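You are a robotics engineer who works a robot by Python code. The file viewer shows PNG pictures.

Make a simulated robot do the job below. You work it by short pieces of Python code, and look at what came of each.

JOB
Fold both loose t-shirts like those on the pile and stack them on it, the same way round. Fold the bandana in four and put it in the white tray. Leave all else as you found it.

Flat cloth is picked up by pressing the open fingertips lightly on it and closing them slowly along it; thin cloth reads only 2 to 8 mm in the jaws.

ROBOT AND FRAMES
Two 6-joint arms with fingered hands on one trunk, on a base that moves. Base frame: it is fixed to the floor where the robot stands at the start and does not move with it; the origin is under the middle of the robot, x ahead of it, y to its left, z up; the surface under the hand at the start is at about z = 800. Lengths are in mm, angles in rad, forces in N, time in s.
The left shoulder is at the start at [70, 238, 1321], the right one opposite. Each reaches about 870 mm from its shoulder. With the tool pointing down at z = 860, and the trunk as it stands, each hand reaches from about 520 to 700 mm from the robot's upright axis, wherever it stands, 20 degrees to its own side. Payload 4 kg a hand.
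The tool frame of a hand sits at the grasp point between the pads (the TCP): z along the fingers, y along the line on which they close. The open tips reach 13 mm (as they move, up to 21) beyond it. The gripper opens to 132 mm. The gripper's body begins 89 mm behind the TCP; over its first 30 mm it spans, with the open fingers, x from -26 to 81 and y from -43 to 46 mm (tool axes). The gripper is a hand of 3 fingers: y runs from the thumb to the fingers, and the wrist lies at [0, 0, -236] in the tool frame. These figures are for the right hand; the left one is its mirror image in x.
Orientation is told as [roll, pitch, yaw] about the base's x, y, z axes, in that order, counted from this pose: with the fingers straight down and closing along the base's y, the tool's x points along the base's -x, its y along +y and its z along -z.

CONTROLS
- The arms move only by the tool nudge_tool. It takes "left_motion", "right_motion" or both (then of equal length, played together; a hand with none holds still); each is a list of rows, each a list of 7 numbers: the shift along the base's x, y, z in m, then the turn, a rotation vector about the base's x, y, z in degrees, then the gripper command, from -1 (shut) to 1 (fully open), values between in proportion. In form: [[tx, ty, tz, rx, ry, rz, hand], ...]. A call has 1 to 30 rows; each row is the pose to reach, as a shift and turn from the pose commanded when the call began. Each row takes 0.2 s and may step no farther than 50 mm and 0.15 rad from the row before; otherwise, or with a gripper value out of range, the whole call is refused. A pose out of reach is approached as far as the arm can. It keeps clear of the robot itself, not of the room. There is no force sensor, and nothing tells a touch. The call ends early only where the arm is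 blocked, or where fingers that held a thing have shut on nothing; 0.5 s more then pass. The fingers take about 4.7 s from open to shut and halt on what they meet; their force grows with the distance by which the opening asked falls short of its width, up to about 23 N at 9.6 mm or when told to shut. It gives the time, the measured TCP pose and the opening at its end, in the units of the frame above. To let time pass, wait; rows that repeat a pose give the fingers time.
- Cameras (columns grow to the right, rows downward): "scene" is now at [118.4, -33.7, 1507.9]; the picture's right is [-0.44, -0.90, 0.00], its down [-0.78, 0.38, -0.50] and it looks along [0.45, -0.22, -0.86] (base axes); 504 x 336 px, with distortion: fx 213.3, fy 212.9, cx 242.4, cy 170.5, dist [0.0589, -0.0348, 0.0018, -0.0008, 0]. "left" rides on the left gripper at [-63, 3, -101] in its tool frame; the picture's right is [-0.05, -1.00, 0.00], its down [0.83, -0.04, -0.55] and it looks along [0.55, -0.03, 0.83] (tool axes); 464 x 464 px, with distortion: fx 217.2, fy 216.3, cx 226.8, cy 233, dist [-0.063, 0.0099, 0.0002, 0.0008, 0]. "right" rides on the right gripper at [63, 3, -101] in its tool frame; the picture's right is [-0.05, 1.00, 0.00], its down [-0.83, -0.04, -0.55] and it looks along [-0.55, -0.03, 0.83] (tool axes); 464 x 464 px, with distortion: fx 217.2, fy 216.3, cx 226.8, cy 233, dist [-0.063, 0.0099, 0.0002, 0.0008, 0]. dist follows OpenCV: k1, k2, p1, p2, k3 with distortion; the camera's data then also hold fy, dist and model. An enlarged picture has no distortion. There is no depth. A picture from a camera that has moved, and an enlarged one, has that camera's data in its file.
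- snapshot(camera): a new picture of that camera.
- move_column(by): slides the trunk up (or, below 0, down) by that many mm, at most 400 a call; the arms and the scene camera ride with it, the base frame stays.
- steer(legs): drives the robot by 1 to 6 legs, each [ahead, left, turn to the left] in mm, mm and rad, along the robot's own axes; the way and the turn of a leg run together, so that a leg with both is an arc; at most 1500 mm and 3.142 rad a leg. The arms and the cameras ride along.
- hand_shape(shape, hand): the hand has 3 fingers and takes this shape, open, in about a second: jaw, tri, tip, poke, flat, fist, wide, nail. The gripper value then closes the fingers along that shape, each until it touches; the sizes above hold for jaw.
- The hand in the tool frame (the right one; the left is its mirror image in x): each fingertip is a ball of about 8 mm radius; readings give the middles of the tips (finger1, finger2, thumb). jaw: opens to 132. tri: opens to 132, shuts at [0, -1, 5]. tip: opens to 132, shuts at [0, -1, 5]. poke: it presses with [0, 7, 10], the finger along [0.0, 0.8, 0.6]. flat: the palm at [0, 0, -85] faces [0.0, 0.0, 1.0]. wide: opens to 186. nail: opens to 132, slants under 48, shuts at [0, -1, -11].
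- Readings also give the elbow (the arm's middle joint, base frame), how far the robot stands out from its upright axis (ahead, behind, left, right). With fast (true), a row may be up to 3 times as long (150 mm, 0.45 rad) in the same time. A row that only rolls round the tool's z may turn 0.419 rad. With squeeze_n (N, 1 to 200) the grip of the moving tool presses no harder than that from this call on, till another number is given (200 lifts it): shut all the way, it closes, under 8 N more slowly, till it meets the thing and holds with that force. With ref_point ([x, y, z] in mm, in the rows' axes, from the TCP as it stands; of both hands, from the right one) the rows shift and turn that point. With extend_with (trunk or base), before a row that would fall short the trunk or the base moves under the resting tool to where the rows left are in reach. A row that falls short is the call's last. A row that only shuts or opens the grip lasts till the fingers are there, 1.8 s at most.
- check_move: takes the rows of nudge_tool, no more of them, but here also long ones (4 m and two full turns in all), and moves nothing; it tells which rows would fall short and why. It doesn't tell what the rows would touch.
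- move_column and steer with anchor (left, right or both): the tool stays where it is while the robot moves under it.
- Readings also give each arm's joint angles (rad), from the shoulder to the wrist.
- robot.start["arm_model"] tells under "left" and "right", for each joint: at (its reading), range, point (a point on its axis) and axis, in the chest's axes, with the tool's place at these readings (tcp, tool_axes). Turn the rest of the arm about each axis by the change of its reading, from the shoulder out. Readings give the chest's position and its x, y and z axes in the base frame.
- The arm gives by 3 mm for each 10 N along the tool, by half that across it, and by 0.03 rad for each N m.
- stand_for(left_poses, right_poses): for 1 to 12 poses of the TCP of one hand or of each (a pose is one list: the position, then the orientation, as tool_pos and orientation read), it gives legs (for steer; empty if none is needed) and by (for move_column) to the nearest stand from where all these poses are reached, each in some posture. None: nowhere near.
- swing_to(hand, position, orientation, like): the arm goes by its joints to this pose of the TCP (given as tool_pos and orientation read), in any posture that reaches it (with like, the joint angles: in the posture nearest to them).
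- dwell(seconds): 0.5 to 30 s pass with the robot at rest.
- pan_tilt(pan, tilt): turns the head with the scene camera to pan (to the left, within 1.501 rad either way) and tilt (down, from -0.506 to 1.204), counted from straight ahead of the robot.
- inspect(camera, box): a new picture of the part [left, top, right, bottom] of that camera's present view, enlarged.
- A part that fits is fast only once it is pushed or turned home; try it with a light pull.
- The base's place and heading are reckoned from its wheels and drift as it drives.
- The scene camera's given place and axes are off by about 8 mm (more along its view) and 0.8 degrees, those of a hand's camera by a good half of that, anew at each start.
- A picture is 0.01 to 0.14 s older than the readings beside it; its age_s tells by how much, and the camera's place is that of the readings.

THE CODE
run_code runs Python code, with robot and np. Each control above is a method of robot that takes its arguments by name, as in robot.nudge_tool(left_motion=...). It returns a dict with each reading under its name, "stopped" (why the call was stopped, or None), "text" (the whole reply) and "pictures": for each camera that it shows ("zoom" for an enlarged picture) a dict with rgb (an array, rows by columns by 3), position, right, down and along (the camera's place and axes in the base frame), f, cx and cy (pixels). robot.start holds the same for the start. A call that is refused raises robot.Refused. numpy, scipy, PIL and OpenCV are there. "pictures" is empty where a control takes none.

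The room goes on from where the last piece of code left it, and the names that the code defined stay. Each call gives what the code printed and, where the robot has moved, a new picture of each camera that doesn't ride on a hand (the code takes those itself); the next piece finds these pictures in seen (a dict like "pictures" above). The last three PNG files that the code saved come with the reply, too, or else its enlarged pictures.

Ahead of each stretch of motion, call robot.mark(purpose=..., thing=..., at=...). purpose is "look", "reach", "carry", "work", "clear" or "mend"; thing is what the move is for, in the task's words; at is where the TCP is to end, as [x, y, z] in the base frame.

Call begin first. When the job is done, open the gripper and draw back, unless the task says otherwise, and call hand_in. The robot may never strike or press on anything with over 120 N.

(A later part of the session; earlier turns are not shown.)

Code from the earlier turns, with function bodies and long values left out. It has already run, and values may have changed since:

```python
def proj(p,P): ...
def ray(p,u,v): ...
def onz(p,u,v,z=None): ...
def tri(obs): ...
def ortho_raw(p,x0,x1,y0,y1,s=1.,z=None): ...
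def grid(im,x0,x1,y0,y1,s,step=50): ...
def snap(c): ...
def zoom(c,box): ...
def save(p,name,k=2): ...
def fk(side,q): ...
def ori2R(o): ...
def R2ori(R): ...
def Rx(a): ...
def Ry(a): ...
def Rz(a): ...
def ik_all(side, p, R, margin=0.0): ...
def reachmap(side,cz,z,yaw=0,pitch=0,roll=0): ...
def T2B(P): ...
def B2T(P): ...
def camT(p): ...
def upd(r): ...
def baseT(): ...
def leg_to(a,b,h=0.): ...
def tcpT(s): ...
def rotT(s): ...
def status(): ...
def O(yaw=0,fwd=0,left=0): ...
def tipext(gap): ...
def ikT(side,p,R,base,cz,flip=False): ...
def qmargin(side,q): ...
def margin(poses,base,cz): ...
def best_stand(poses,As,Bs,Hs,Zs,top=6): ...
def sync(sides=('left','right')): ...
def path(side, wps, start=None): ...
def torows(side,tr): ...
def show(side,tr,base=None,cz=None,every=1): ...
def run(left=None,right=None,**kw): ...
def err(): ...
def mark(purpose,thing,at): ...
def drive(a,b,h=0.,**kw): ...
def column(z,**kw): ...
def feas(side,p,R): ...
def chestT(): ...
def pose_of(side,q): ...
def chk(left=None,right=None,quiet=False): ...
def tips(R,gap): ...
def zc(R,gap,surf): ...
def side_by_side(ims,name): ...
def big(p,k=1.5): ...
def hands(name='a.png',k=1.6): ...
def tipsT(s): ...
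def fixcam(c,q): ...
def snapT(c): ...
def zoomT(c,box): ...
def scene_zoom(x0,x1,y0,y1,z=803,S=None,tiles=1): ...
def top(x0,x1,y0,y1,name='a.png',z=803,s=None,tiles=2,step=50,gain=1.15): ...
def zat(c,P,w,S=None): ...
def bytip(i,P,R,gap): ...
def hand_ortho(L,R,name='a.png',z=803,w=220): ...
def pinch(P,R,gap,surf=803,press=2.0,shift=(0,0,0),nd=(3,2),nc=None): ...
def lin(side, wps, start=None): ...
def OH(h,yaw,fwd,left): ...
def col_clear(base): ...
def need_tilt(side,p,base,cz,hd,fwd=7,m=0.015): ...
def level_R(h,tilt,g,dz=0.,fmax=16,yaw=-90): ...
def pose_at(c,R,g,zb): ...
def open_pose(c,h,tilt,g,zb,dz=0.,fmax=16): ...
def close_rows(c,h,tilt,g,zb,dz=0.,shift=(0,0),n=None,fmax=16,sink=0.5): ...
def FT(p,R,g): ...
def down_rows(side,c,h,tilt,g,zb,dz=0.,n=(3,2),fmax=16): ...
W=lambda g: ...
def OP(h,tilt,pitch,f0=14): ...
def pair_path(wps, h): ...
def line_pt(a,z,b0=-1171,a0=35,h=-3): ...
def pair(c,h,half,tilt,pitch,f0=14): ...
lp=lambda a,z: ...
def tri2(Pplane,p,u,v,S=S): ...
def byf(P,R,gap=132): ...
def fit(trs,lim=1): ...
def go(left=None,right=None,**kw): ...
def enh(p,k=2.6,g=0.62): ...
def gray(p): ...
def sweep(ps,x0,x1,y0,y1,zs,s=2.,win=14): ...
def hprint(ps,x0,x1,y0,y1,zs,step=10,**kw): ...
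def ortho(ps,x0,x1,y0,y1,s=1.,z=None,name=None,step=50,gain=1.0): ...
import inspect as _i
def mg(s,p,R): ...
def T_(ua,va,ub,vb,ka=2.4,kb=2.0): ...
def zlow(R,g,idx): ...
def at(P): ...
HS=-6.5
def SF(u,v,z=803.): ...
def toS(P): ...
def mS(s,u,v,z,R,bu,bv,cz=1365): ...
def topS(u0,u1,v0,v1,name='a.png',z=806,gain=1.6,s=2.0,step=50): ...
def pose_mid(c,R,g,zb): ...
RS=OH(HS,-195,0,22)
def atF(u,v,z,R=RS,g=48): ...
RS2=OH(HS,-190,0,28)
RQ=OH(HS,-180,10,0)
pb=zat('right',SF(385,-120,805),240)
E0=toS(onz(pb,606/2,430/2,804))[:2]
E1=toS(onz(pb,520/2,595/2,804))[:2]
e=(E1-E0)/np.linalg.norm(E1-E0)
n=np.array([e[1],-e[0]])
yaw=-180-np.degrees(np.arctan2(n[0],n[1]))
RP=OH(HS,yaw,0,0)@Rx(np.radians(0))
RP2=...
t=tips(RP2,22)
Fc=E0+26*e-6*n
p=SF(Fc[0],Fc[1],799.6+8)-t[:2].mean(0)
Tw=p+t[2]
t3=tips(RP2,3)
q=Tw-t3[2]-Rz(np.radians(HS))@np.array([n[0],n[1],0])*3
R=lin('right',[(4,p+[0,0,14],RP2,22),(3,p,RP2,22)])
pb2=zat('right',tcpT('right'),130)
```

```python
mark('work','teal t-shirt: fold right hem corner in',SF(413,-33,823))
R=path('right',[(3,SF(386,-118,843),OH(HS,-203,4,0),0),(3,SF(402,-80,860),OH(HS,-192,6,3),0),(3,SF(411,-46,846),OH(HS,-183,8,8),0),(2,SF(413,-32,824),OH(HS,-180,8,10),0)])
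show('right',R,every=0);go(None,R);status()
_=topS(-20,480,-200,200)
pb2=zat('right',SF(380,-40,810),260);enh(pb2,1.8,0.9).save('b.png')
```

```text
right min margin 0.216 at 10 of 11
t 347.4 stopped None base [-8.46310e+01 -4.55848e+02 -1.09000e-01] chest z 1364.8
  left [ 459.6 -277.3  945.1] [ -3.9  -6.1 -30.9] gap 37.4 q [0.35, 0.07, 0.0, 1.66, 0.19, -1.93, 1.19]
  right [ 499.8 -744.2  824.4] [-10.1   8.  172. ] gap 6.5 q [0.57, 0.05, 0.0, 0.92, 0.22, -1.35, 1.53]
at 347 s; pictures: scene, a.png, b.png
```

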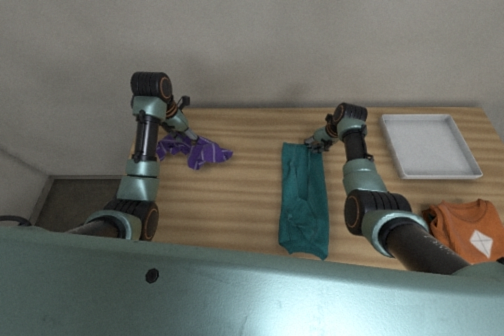

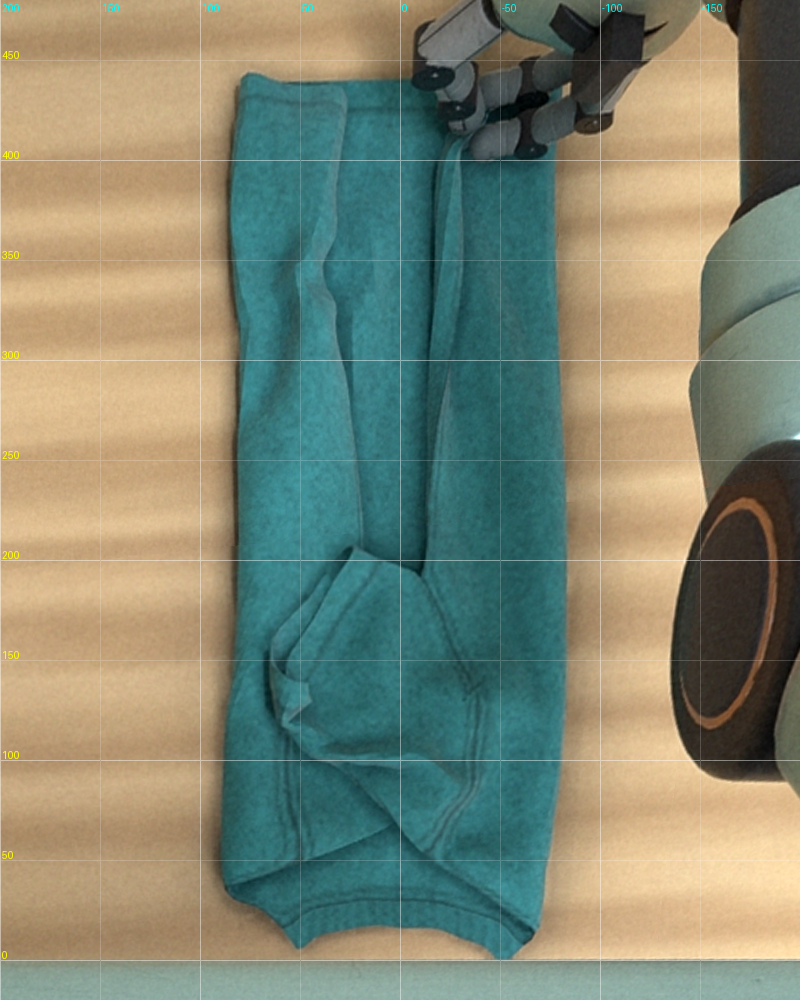

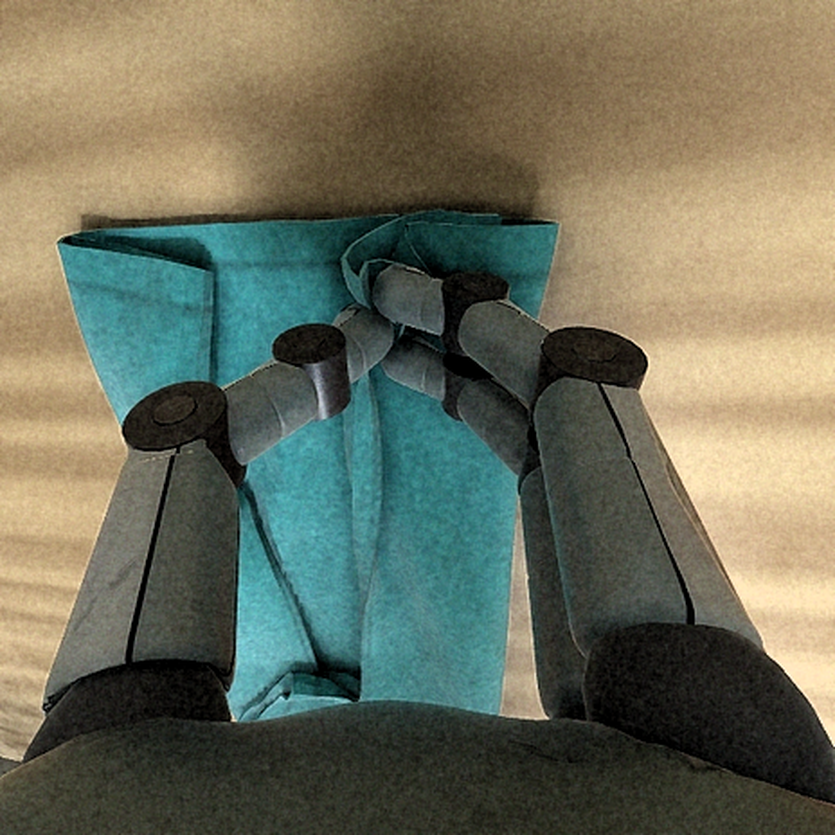

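```python
RS=OH(HS,-180,8,16)
R=lin('right',[(4,atF(412,-46,818,RS,24),RS,24),(4,atF(412,-6,817,RS,26),RS,26),(3,atF(412,-14,900,RS,30),RS,30)])
mark('clear','teal t-shirt hem corner',R[-1][0])
show('right',R,every=0);go(None,R);status()
_=topS(-20,480,-200,200)
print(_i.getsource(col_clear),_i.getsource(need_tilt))
def mp(x,z,half,tilt,pitch,cz,f0=14):
    return min(round(float(qmargin(s,ikT(s,p,R,(0,0,0),cz))),2) for s,p,R in pair((x,0,z),0,half,tilt,pitch,f0))
for cz in (1300,1365):
  print('hem',cz,[(x,t,mp(x,818,50,t,0,cz,10)) for x in (560,600,640) for t in (30,35,40)])
  print('top',cz,[(x,t,mp(x,950,50,t,0,cz,10)) for x in (480,540) for t in (35,40,45,50)])
  print('end',cz,[(x,t,mp(x,835,50,t,0,cz,10)) for x in (400,450,500) for t in (35,40,45)])
for cz in (1150,1220,1300,1365):
  print('T',cz,[(x,t,pi,mp(x,808,55,t,pi,cz,0)) for x in (520,600,680) for t in (35,45) for pi in (75,90)])
```

```text
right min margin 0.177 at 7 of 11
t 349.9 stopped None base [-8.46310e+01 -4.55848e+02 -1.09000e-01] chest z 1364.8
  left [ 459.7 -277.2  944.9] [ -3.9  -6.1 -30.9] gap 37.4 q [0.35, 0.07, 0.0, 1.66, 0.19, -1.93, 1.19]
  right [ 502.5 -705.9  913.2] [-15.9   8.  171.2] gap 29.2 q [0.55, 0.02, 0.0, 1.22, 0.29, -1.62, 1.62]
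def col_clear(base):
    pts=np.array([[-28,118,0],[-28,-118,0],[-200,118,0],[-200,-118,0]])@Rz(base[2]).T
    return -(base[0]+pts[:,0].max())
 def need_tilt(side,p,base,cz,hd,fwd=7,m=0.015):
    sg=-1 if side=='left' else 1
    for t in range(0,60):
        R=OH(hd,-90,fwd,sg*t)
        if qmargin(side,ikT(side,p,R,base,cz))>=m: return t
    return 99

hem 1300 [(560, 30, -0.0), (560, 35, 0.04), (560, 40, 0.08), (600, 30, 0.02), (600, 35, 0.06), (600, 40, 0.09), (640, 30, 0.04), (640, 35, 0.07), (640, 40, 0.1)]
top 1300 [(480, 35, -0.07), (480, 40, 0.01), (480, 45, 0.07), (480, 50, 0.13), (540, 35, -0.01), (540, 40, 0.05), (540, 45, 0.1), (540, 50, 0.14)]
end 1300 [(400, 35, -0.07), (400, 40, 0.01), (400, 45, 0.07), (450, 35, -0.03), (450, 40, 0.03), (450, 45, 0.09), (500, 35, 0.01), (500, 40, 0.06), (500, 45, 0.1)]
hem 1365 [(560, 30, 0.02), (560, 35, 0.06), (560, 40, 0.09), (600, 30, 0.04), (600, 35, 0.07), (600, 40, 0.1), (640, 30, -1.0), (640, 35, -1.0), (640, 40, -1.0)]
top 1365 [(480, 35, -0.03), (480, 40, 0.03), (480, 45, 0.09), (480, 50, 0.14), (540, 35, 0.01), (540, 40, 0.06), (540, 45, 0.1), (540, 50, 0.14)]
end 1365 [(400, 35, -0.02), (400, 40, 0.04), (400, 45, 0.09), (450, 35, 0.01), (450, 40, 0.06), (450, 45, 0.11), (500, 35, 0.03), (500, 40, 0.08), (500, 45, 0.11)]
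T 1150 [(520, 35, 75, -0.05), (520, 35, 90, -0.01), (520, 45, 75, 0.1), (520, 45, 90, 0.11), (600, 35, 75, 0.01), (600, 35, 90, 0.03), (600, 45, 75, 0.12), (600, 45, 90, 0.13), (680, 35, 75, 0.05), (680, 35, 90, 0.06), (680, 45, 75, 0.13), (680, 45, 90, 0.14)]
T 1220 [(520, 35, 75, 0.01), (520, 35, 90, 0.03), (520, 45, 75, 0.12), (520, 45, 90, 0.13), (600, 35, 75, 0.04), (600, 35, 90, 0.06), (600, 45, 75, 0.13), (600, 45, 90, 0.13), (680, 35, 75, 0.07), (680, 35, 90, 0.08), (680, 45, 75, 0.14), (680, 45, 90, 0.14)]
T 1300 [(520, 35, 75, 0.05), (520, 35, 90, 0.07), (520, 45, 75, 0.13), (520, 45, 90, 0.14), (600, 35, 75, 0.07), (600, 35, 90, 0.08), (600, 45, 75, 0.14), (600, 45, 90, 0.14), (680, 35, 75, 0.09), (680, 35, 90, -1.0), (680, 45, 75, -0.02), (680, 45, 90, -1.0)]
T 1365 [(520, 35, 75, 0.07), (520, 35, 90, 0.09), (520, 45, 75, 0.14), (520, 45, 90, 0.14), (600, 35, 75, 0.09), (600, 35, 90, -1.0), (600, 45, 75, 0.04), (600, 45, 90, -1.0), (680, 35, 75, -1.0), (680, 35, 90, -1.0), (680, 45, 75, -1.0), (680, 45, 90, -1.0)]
at 350 s; pictures: scene, a.png
```

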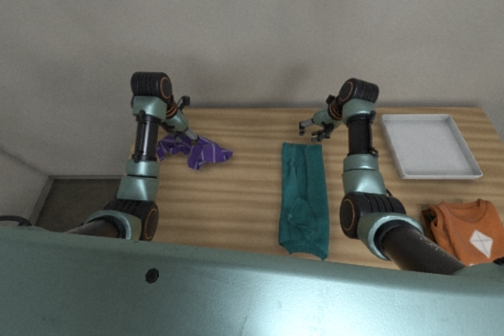

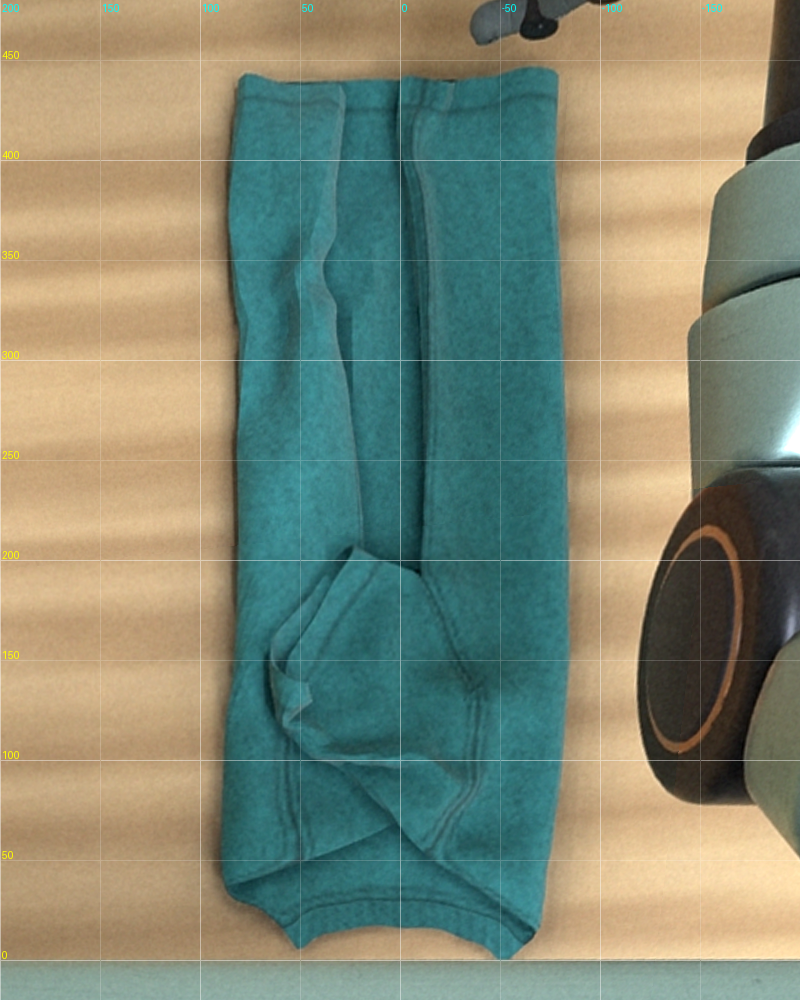

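```python
mark('reach','teal t-shirt: hem, for the half fold',SF(420,-50,818))
B=SF(-172,10);print(col_clear((B[0],B[1],np.radians(HS))))
drive(B[0],B[1],np.radians(HS));status();bs=toS(baseT());print(bs)
_=topS(200,480,-200,200)
```

```text
91.43193727665007
t 352.0 stopped None base [-7.84170e+01 -6.38956e+02 -1.16000e-01] chest z 1364.8
  left [ 467.3 -465.   945.2] [ -3.8  -6.1 -31. ] gap 37.4 q [0.35, 0.07, 0.0, 1.66, 0.19, -1.93, 1.19]
  right [ 509.5 -894.   912.8] [-16.1   7.8 171.1] gap 29.2 q [0.55, 0.02, 0.0, 1.22, 0.3, -1.62, 1.62]
[-1.731e+02  6.500e+00 -1.000e-01]
at 352 s; pictures: scene, a.png
```

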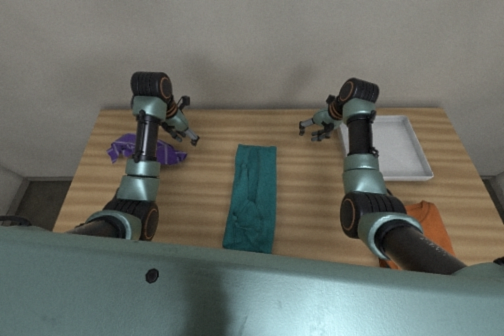

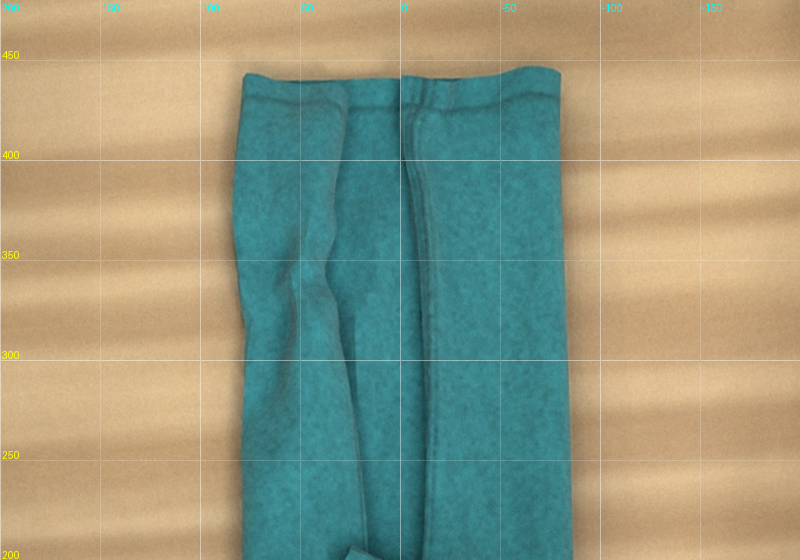

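```python
def hem_pose(side,tilt,g,uF,vT,zF=799.6,dz=4.):
    R=level_R(HS,tilt,g,dz,25);t=tips(R,g);i=int(np.argmin(t[:2,2]))
    Rs=Rz(np.radians(-HS));ts=t@Rs.T
    return SF(uF-ts[i,0],vT-ts[2,1],zF+8-t[i,2]),R,ts
b=baseT()
for tl in (26,28,30,33,36):
    pl,Rl,ts=hem_pose('left',-tl,30,446,52);pr_,Rr,_t=hem_pose('right',tl,30,446,-50)
    print(tl,toS(pl),toS(pr_),round(qmargin('left',ikT('left',pl,Rl,b,1365)),3),round(qmargin('right',ikT('right',pr_,Rr,b,1365)),3),ts.round(1).tolist())
```

```text
26 [422.8  54.3 816.3] [422.8 -52.3 816.3] 0.025 0.038 [[23.2, 9.1, -8.7], [23.2, -12.5, 1.8], [-23.8, -2.3, -4.7]]
28 [422.7  54.6 816.4] [422.7 -52.6 816.4] 0.038 0.051 [[23.3, 8.9, -8.8], [23.3, -12.3, 2.5], [-23.7, -2.6, -4.8]]
30 [422.7  54.8 816.5] [422.7 -52.8 816.5] 0.05 0.063 [[23.3, 8.7, -8.9], [23.3, -12.1, 3.1], [-23.7, -2.8, -4.9]]
33 [422.7  55.3 816.7] [422.7 -53.3 816.7] 0.068 0.082 [[23.3, 8.4, -9.1], [23.3, -11.7, 4.0], [-23.6, -3.3, -5.1]]
36 [422.6  55.8 816.8] [422.6 -53.8 816.8] 0.086 0.1 [[23.4, 8.2, -9.2], [23.4, -11.3, 4.9], [-23.5, -3.8, -5.2]]
at 352 s; pictures: none, as the robot has not moved
```

```python
pl,Rl,_t=hem_pose('left',-26.5,30,446,52);pr_,Rr,_t=hem_pose('right',25,30,446,-50)
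L=path('left',[(9,pl+[0,0,38],Rl,30)]);R=path('right',[(9,pr_+[0,0,38],Rr,30)])
show('left',L,every=0);show('right',R,every=0);go(L,R);status()
pL=zat('left',SF(430,40,805),200);pR=zat('right',SF(430,-40,805),200)
side_by_side([enh(pL,1.6,0.9),enh(pR,1.6,0.9)],'b.png')
def ov(p,pts,k=1.6,col=(255,0,0)):
    from PIL import ImageDraw
    I=enh(p,k,0.9);d=ImageDraw.Draw(I)
    for P in pts:
        u,v=np.array(proj(p,np.array(P,float)))*k;d.ellipse([u-4,v-4,u+4,v+4],outline=col,width=2)
    return I
side_by_side([ov(pL,[pl+t-[0,0,8] for t in tips(Rl,30)]+[SF(440,v,803) for v in (0,78)]),ov(pR,[pr_+t-[0,0,8] for t in tips(Rr,30)]+[SF(440,v,803) for v in (0,-80)])],'b.png')
```

```text
left min margin 0.017 at 8 of 9
right min margin 0.021 at 8 of 9
t 354.8 stopped None base [-7.84400e+01 -6.38859e+02 -1.16000e-01] chest z 1364.8
  left [ 518.2 -657.8  854.1] [  3.2 -26.4 -96.5] gap 30.2 q [0.59, -0.16, 0.0, 0.91, 0.33, -1.41, 0.05]
  right [ 507.  -763.5  854.7] [  2.5  24.9 -96.6] gap 29.2 q [0.6, -0.15, 0.0, 0.9, 0.3, -1.42, 0.06]
at 355 s; pictures: scene, b.png
```

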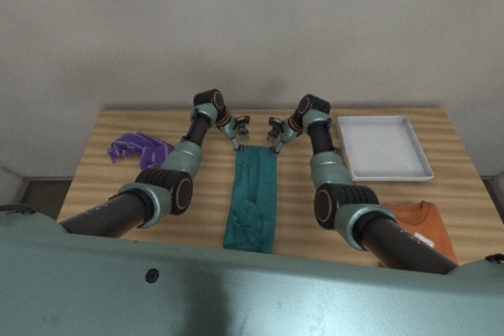

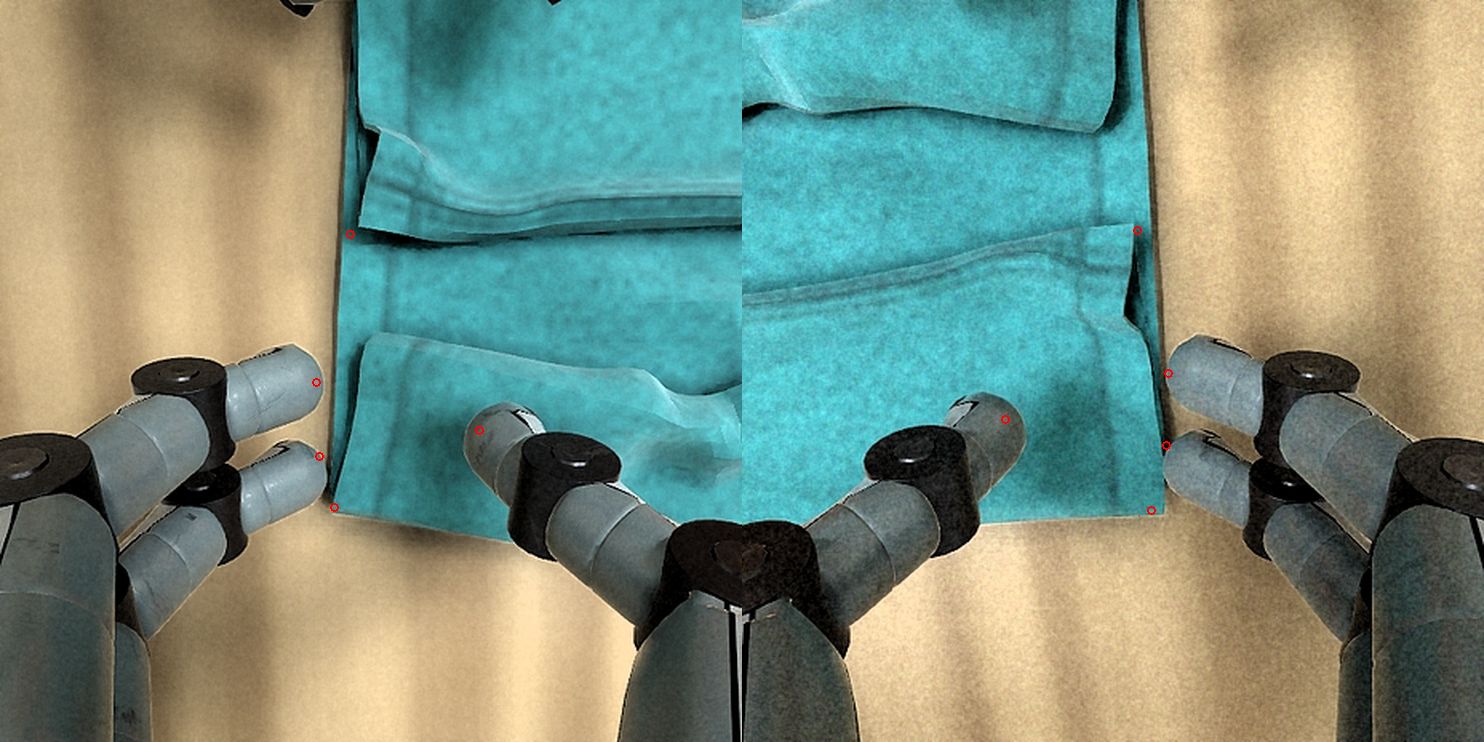

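```python
eu=Rz(np.radians(HS))@np.array([1.,0,0]);ev=Rz(np.radians(HS))@np.array([0,1.,0])
pl2=pl+3*eu;pr2=pr_+4.5*eu
L=lin('left',[(2,pl2+[0,0,10],Rl,30),(3,pl2,Rl,30)]);R=lin('right',[(2,pr2+[0,0,10],Rr,30),(3,pr2,Rr,30)])
go(L,R);err()
L=lin('left',[(8,pl2-7*eu+[0,0,-0.8],Rl,0),(1,None,None,0)]);R=lin('right',[(8,pr2-7*eu+[0,0,-0.8],Rr,0),(1,None,None,0)])
go(L,R);status();err()
pL=zat('left',tcpT('left'),170);pR=zat('right',tcpT('right'),170)
side_by_side([enh(pL,1.6,0.9),enh(pR,1.6,0.9)],'b.png')
```

```text
left meas-cmd [0.3 0.6 2.1] tips [[-11.6, 22.6, 5.0], [12.9, 23.5, 4.9], [0.6, -24.3, 3.5]] gap 30.2
  right meas-cmd [0.4 1.5 2.4] tips [[11.6, 23.3, 6.2], [-11.7, 22.3, 5.1], [0.3, -24.2, 3.7]] gap 29.5
t 359.4 stopped None base [-7.84170e+01 -6.38956e+02 -1.16000e-01] chest z 1364.9
  left [ 516.4 -657.5  817.2] [  3.6 -26.3 -96.5] gap 7.6 q [0.62, -0.14, 0.0, 0.73, 0.35, -1.27, 0.0]
  right [ 506.7 -764.2  818. ] [  2.9  24.9 -96.5] gap 7.2 q [0.64, -0.14, 0.0, 0.72, 0.33, -1.28, 0.01]
  left meas-cmd [1.4 0.9 1.7] tips [[-11.5, 6.8, 3.0], [11.6, 9.7, 3.1], [0.2, -4.0, -0.6]] gap 7.6
  right meas-cmd [2.2 0.2 2.6] tips [[11.7, 5.5, 3.2], [-12.2, 8.9, 4.2], [0.1, -5.6, 1.4]] gap 7.2
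at 359 s; pictures: scene, b.png
```

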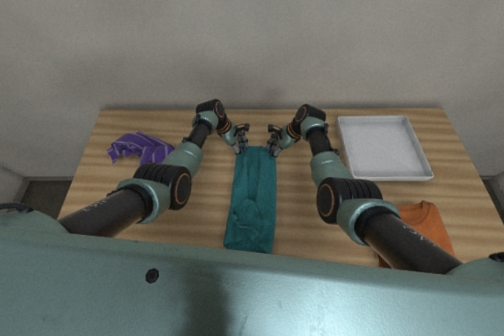

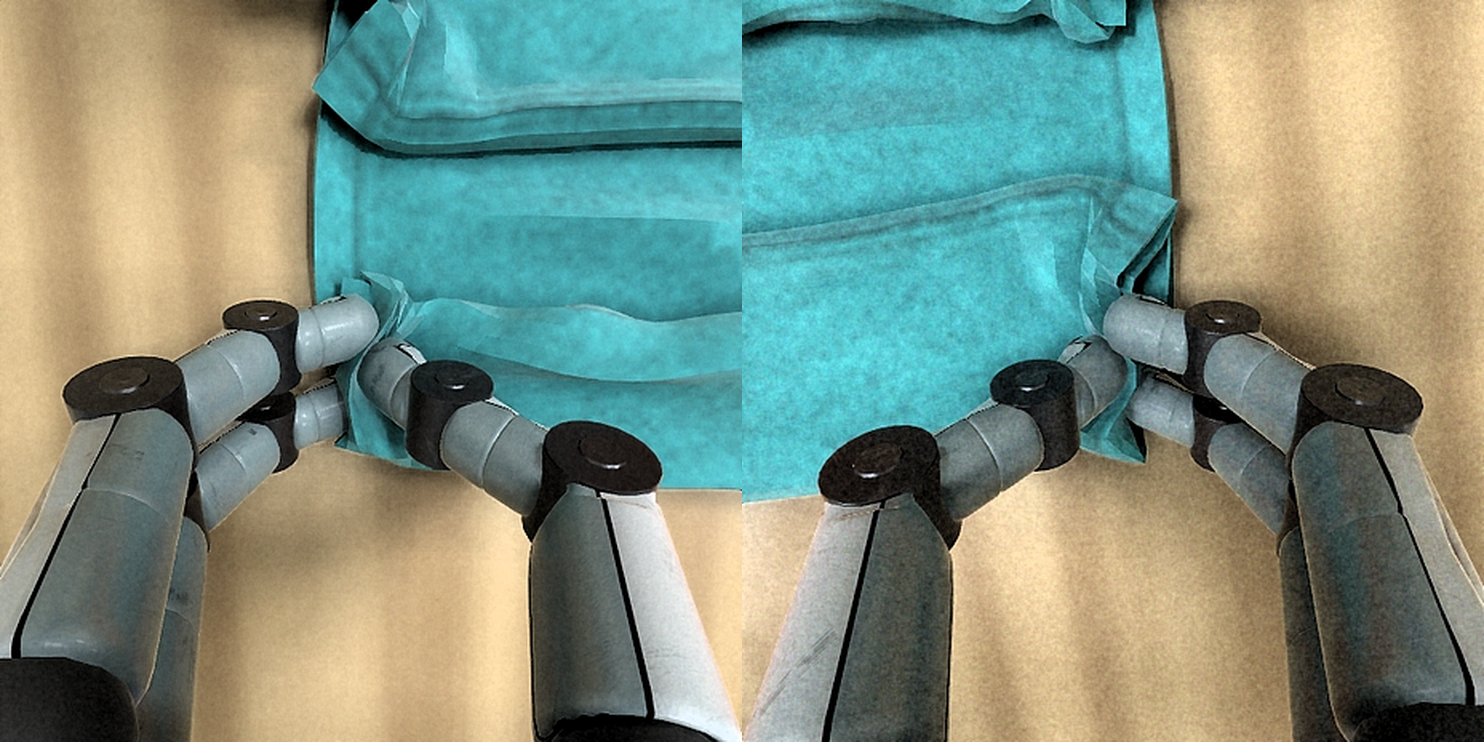

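```python
mark('work','teal t-shirt: fold in half, hem to collar',SF(45,-52,835))
def PP(wps,h=None,vc=1.):
    return pair_path([(n,SF(u,vc,z),half,t,p,g) for n,u,z,half,t,p,g in wps],HS if h is None else h)
L,R=PP([(3,410,860,53.5,30,-10,0),(3,385,915,54,35,-10,0),(3,345,962,54,39,-10,0)])
show('left',L,every=0);show('right',R,every=0);go(L,R);status()
pa=zat('scene',SF(280,0,860),480);enh(pa,2.4,0.9).save('a.png')
Lp,Rp=hands('h.png')
```

```text
left min margin 0.024 at 2 of 9
right min margin 0.034 at 0 of 9
t 362.4 stopped None base [-7.84400e+01 -6.38859e+02 -1.16000e-01] chest z 1364.8
  left [ 441.1 -648.3  962.1] [  1.3 -38.3 -88.7] gap 1.8 q [0.28, -0.13, 0.0, 1.64, 0.54, -1.75, 0.31]
  right [ 429.1 -756.   962.1] [   1.    38.4 -104.6] gap 5.0 q [0.28, -0.11, 0.0, 1.65, 0.56, -1.75, 0.32]
at 363 s; pictures: scene, a.png, h.png
```

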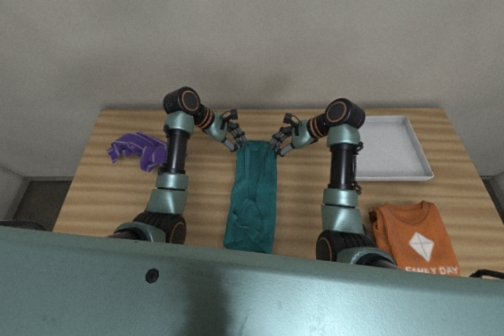

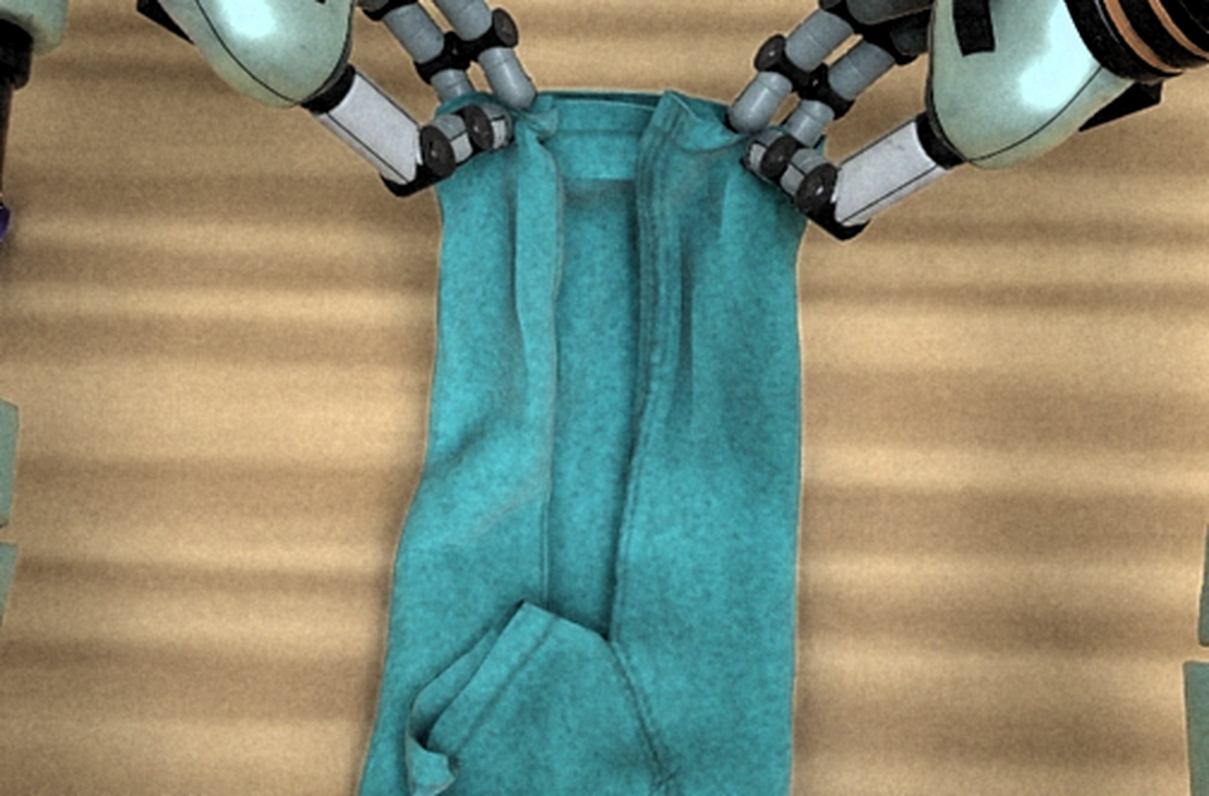

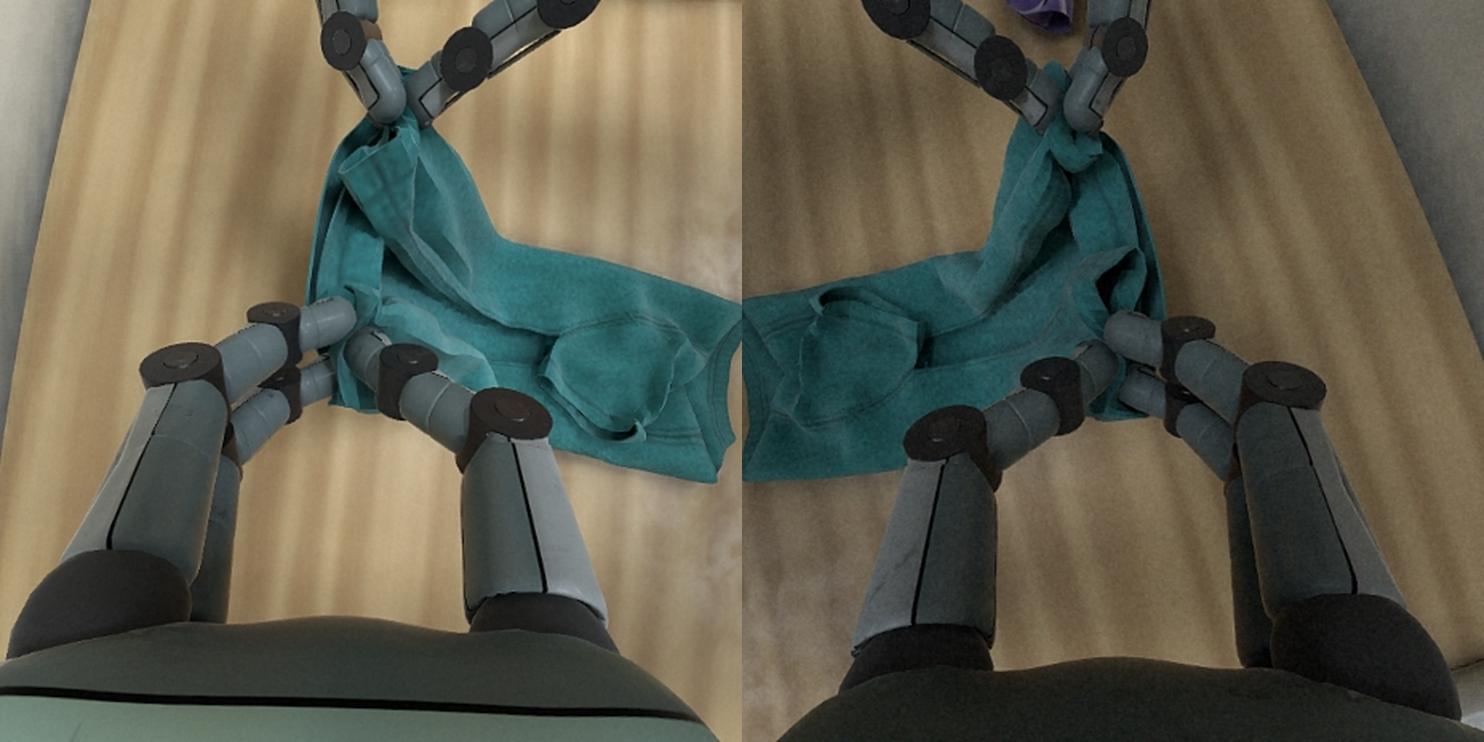

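```python
bs=toS(baseT());B=SF(bs[0]-215,bs[1]);drive(B[0],B[1],np.radians(HS));status()
print(toS(tcpT('left')),toS(tcpT('right')),toS(baseT()))
pa=zat('scene',SF(130,0,860),480);enh(pa,2.4,0.9).save('a.png')
Lp,Rp=hands('h.png')
_=topS(-40,300,-160,160,'b.png')
```

```text
t 364.9 stopped None base [-3.00076e+02 -6.17813e+02 -1.10000e-01] chest z 1364.8
  left [ 222.1 -625.2  962.6] [  1.4 -38.3 -88.7] gap 1.8 q [0.28, -0.13, 0.0, 1.65, 0.54, -1.75, 0.31]
  right [ 210.7 -732.2  962.5] [   1.1   38.4 -104.6] gap 5.0 q [0.28, -0.11, 0.0, 1.65, 0.56, -1.75, 0.32]
[124.   54.2 962.6] [124.8 -53.4 962.5] [-3.957e+02  2.500e+00 -1.000e-01]
at 365 s; pictures: scene, a.png, h.png, b.png
```

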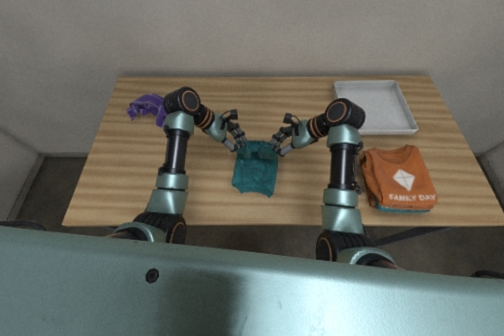

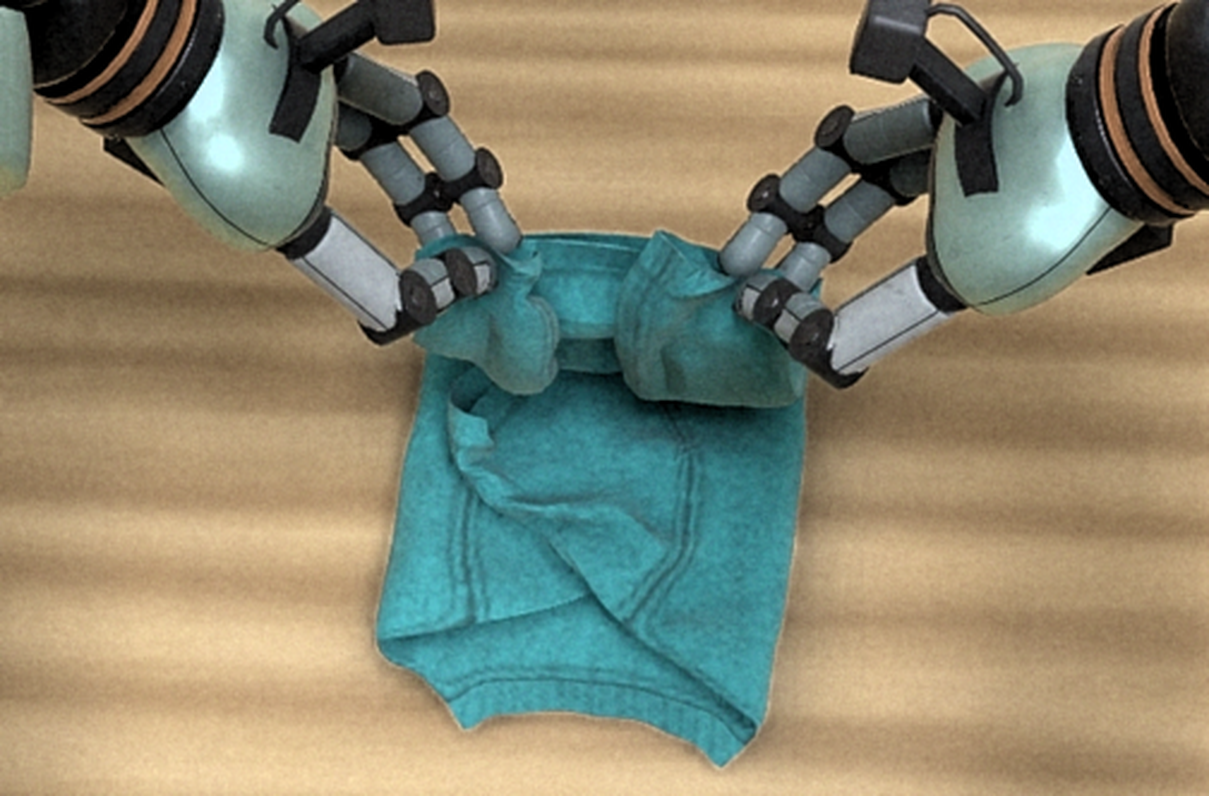

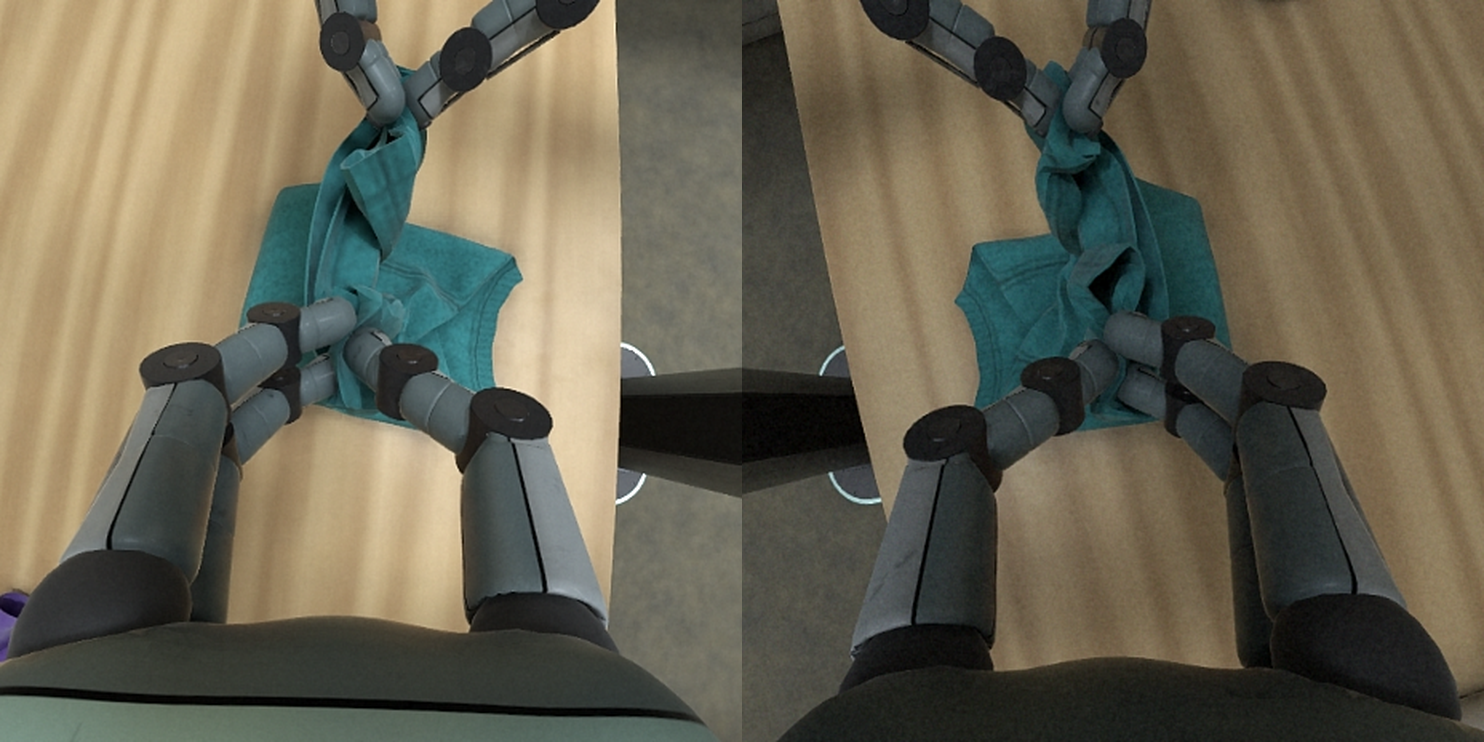

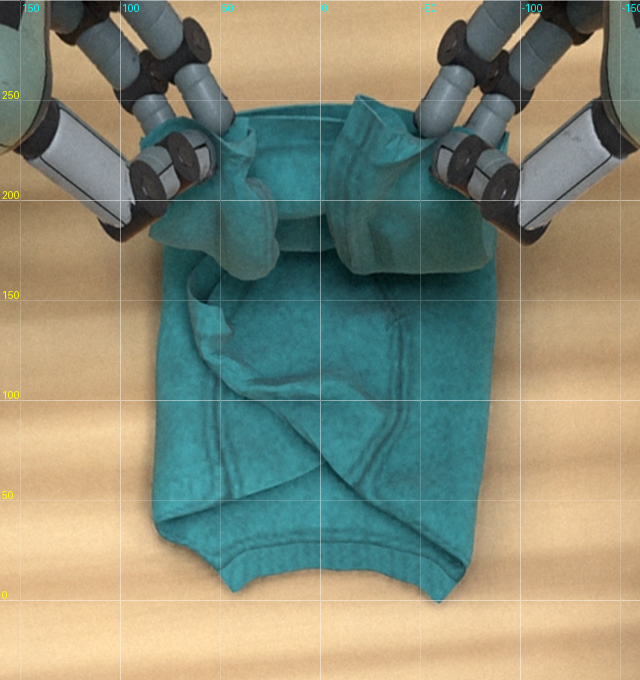

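```python
print('crease R side',toS(onz(Lp,283/1.6,188/1.6,815)),'crease L side',toS(onz(Rp,(1198-742)/1.6,198/1.6,815)))
print('neck pts',toS(onz(Lp,523/1.6,280/1.6,804)),toS(onz(Rp,(955-742)/1.6,302/1.6,804)))
L,R=PP([(3,88,925,54,40,-12,0),(3,62,870,54,41,-14,0),(2,56,846,54,41,-14,0)],vc=-3)
show('left',L,every=0);show('right',R,every=0);go(L,R);status()
Lp,Rp=hands('h.png')
_=topS(-40,300,-160,160,'b.png',z=815,s=2.8)
```

```text
crease R side [213.3 -88.9 815. ] crease L side [224.3  82.8 815. ]
neck pts [  4.1 -55.1 804. ] [ 12.2  40.3 804. ]
left min margin 0.034 at 1 of 8
right min margin 0.066 at 0 of 8
t 367.5 stopped None base [-3.00076e+02 -6.17813e+02 -1.10000e-01] chest z 1364.8
  left [ 155.  -620.6  845.5] [ -4.4 -39.5 -84.7] gap 1.8 q [0.07, -0.11, 0.0, 1.53, 0.58, -1.54, 0.18]
  right [ 141.8 -728.4  845.3] [  -4.2   39.5 -108.2] gap 5.0 q [0.06, -0.07, 0.0, 1.54, 0.62, -1.53, 0.18]
at 368 s; pictures: scene, h.png, b.png
```

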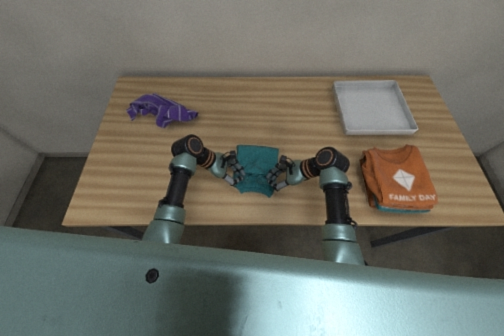

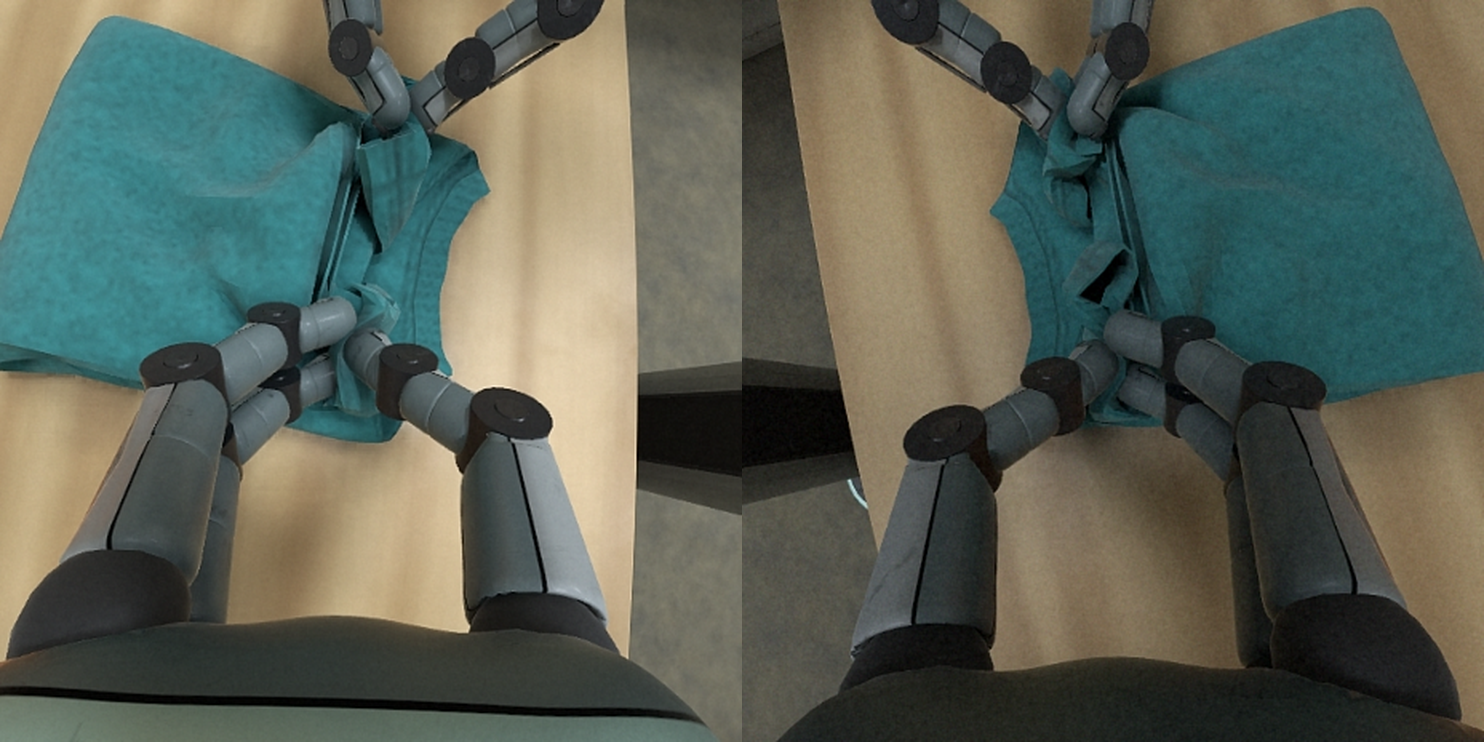

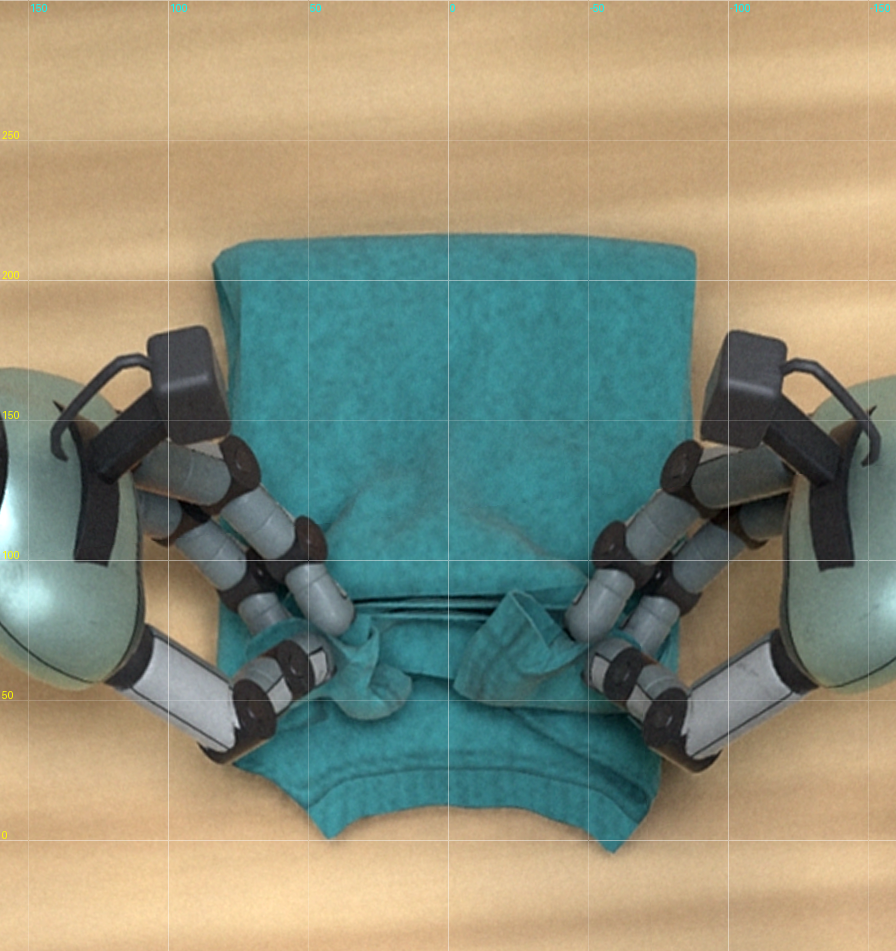

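```python
L,R=PP([(2,54,840,54,41,-20,0),(8,62,846,54,42,-36,44)],vc=-3)
show('left',L,every=3);show('right',R,every=0)
print([toS(L[-1][0]+t) for t in tips(L[-1][1],44)])
go(L,R);status()
Lp,Rp=hands('h.png')
_=topS(-40,300,-160,160,'b.png',z=815,s=2.8)
```

```text
l 0 [ 153. -621.  842.] step 4 0.05 gap 0 m 0.06 [0.11, -0.11, 0.0, 1.47, 0.58, -1.55, 0.2]
l 3 [ 152. -621.  840.] step 0 0.03 gap 11 m 0.07 [0.18, -0.1, 0.0, 1.37, 0.6, -1.62, 0.27]
l 6 [ 155. -621.  841.] step 1 0.03 gap 28 m 0.08 [0.25, -0.09, 0.0, 1.27, 0.62, -1.67, 0.33]
l 9 [ 160. -621.  846.] step 3 0.03 gap 44 m 0.09 [0.33, -0.08, 0.0, 1.15, 0.65, -1.72, 0.38]
left min margin 0.063 at 0 of 10
right min margin 0.099 at 0 of 10
[array([ 82.9,  61.5, 823.1]), array([ 92.3,  43.7, 836.1]), array([ 33.5,  43.4, 856.3])]
t 371.4 stopped None base [-3.00076e+02 -6.17813e+02 -1.10000e-01] chest z 1364.8
  left [ 161.1 -621.4  845. ] [-30.5 -32.7 -68.4] gap 44.6 q [0.32, -0.08, 0.0, 1.18, 0.65, -1.73, 0.39]
  right [ 148.4 -728.6  845.8] [ -30.5   32.8 -124.4] gap 43.2 q [0.31, -0.05, 0.0, 1.19, 0.68, -1.74, 0.39]
at 371 s; pictures: scene, h.png, b.png
```

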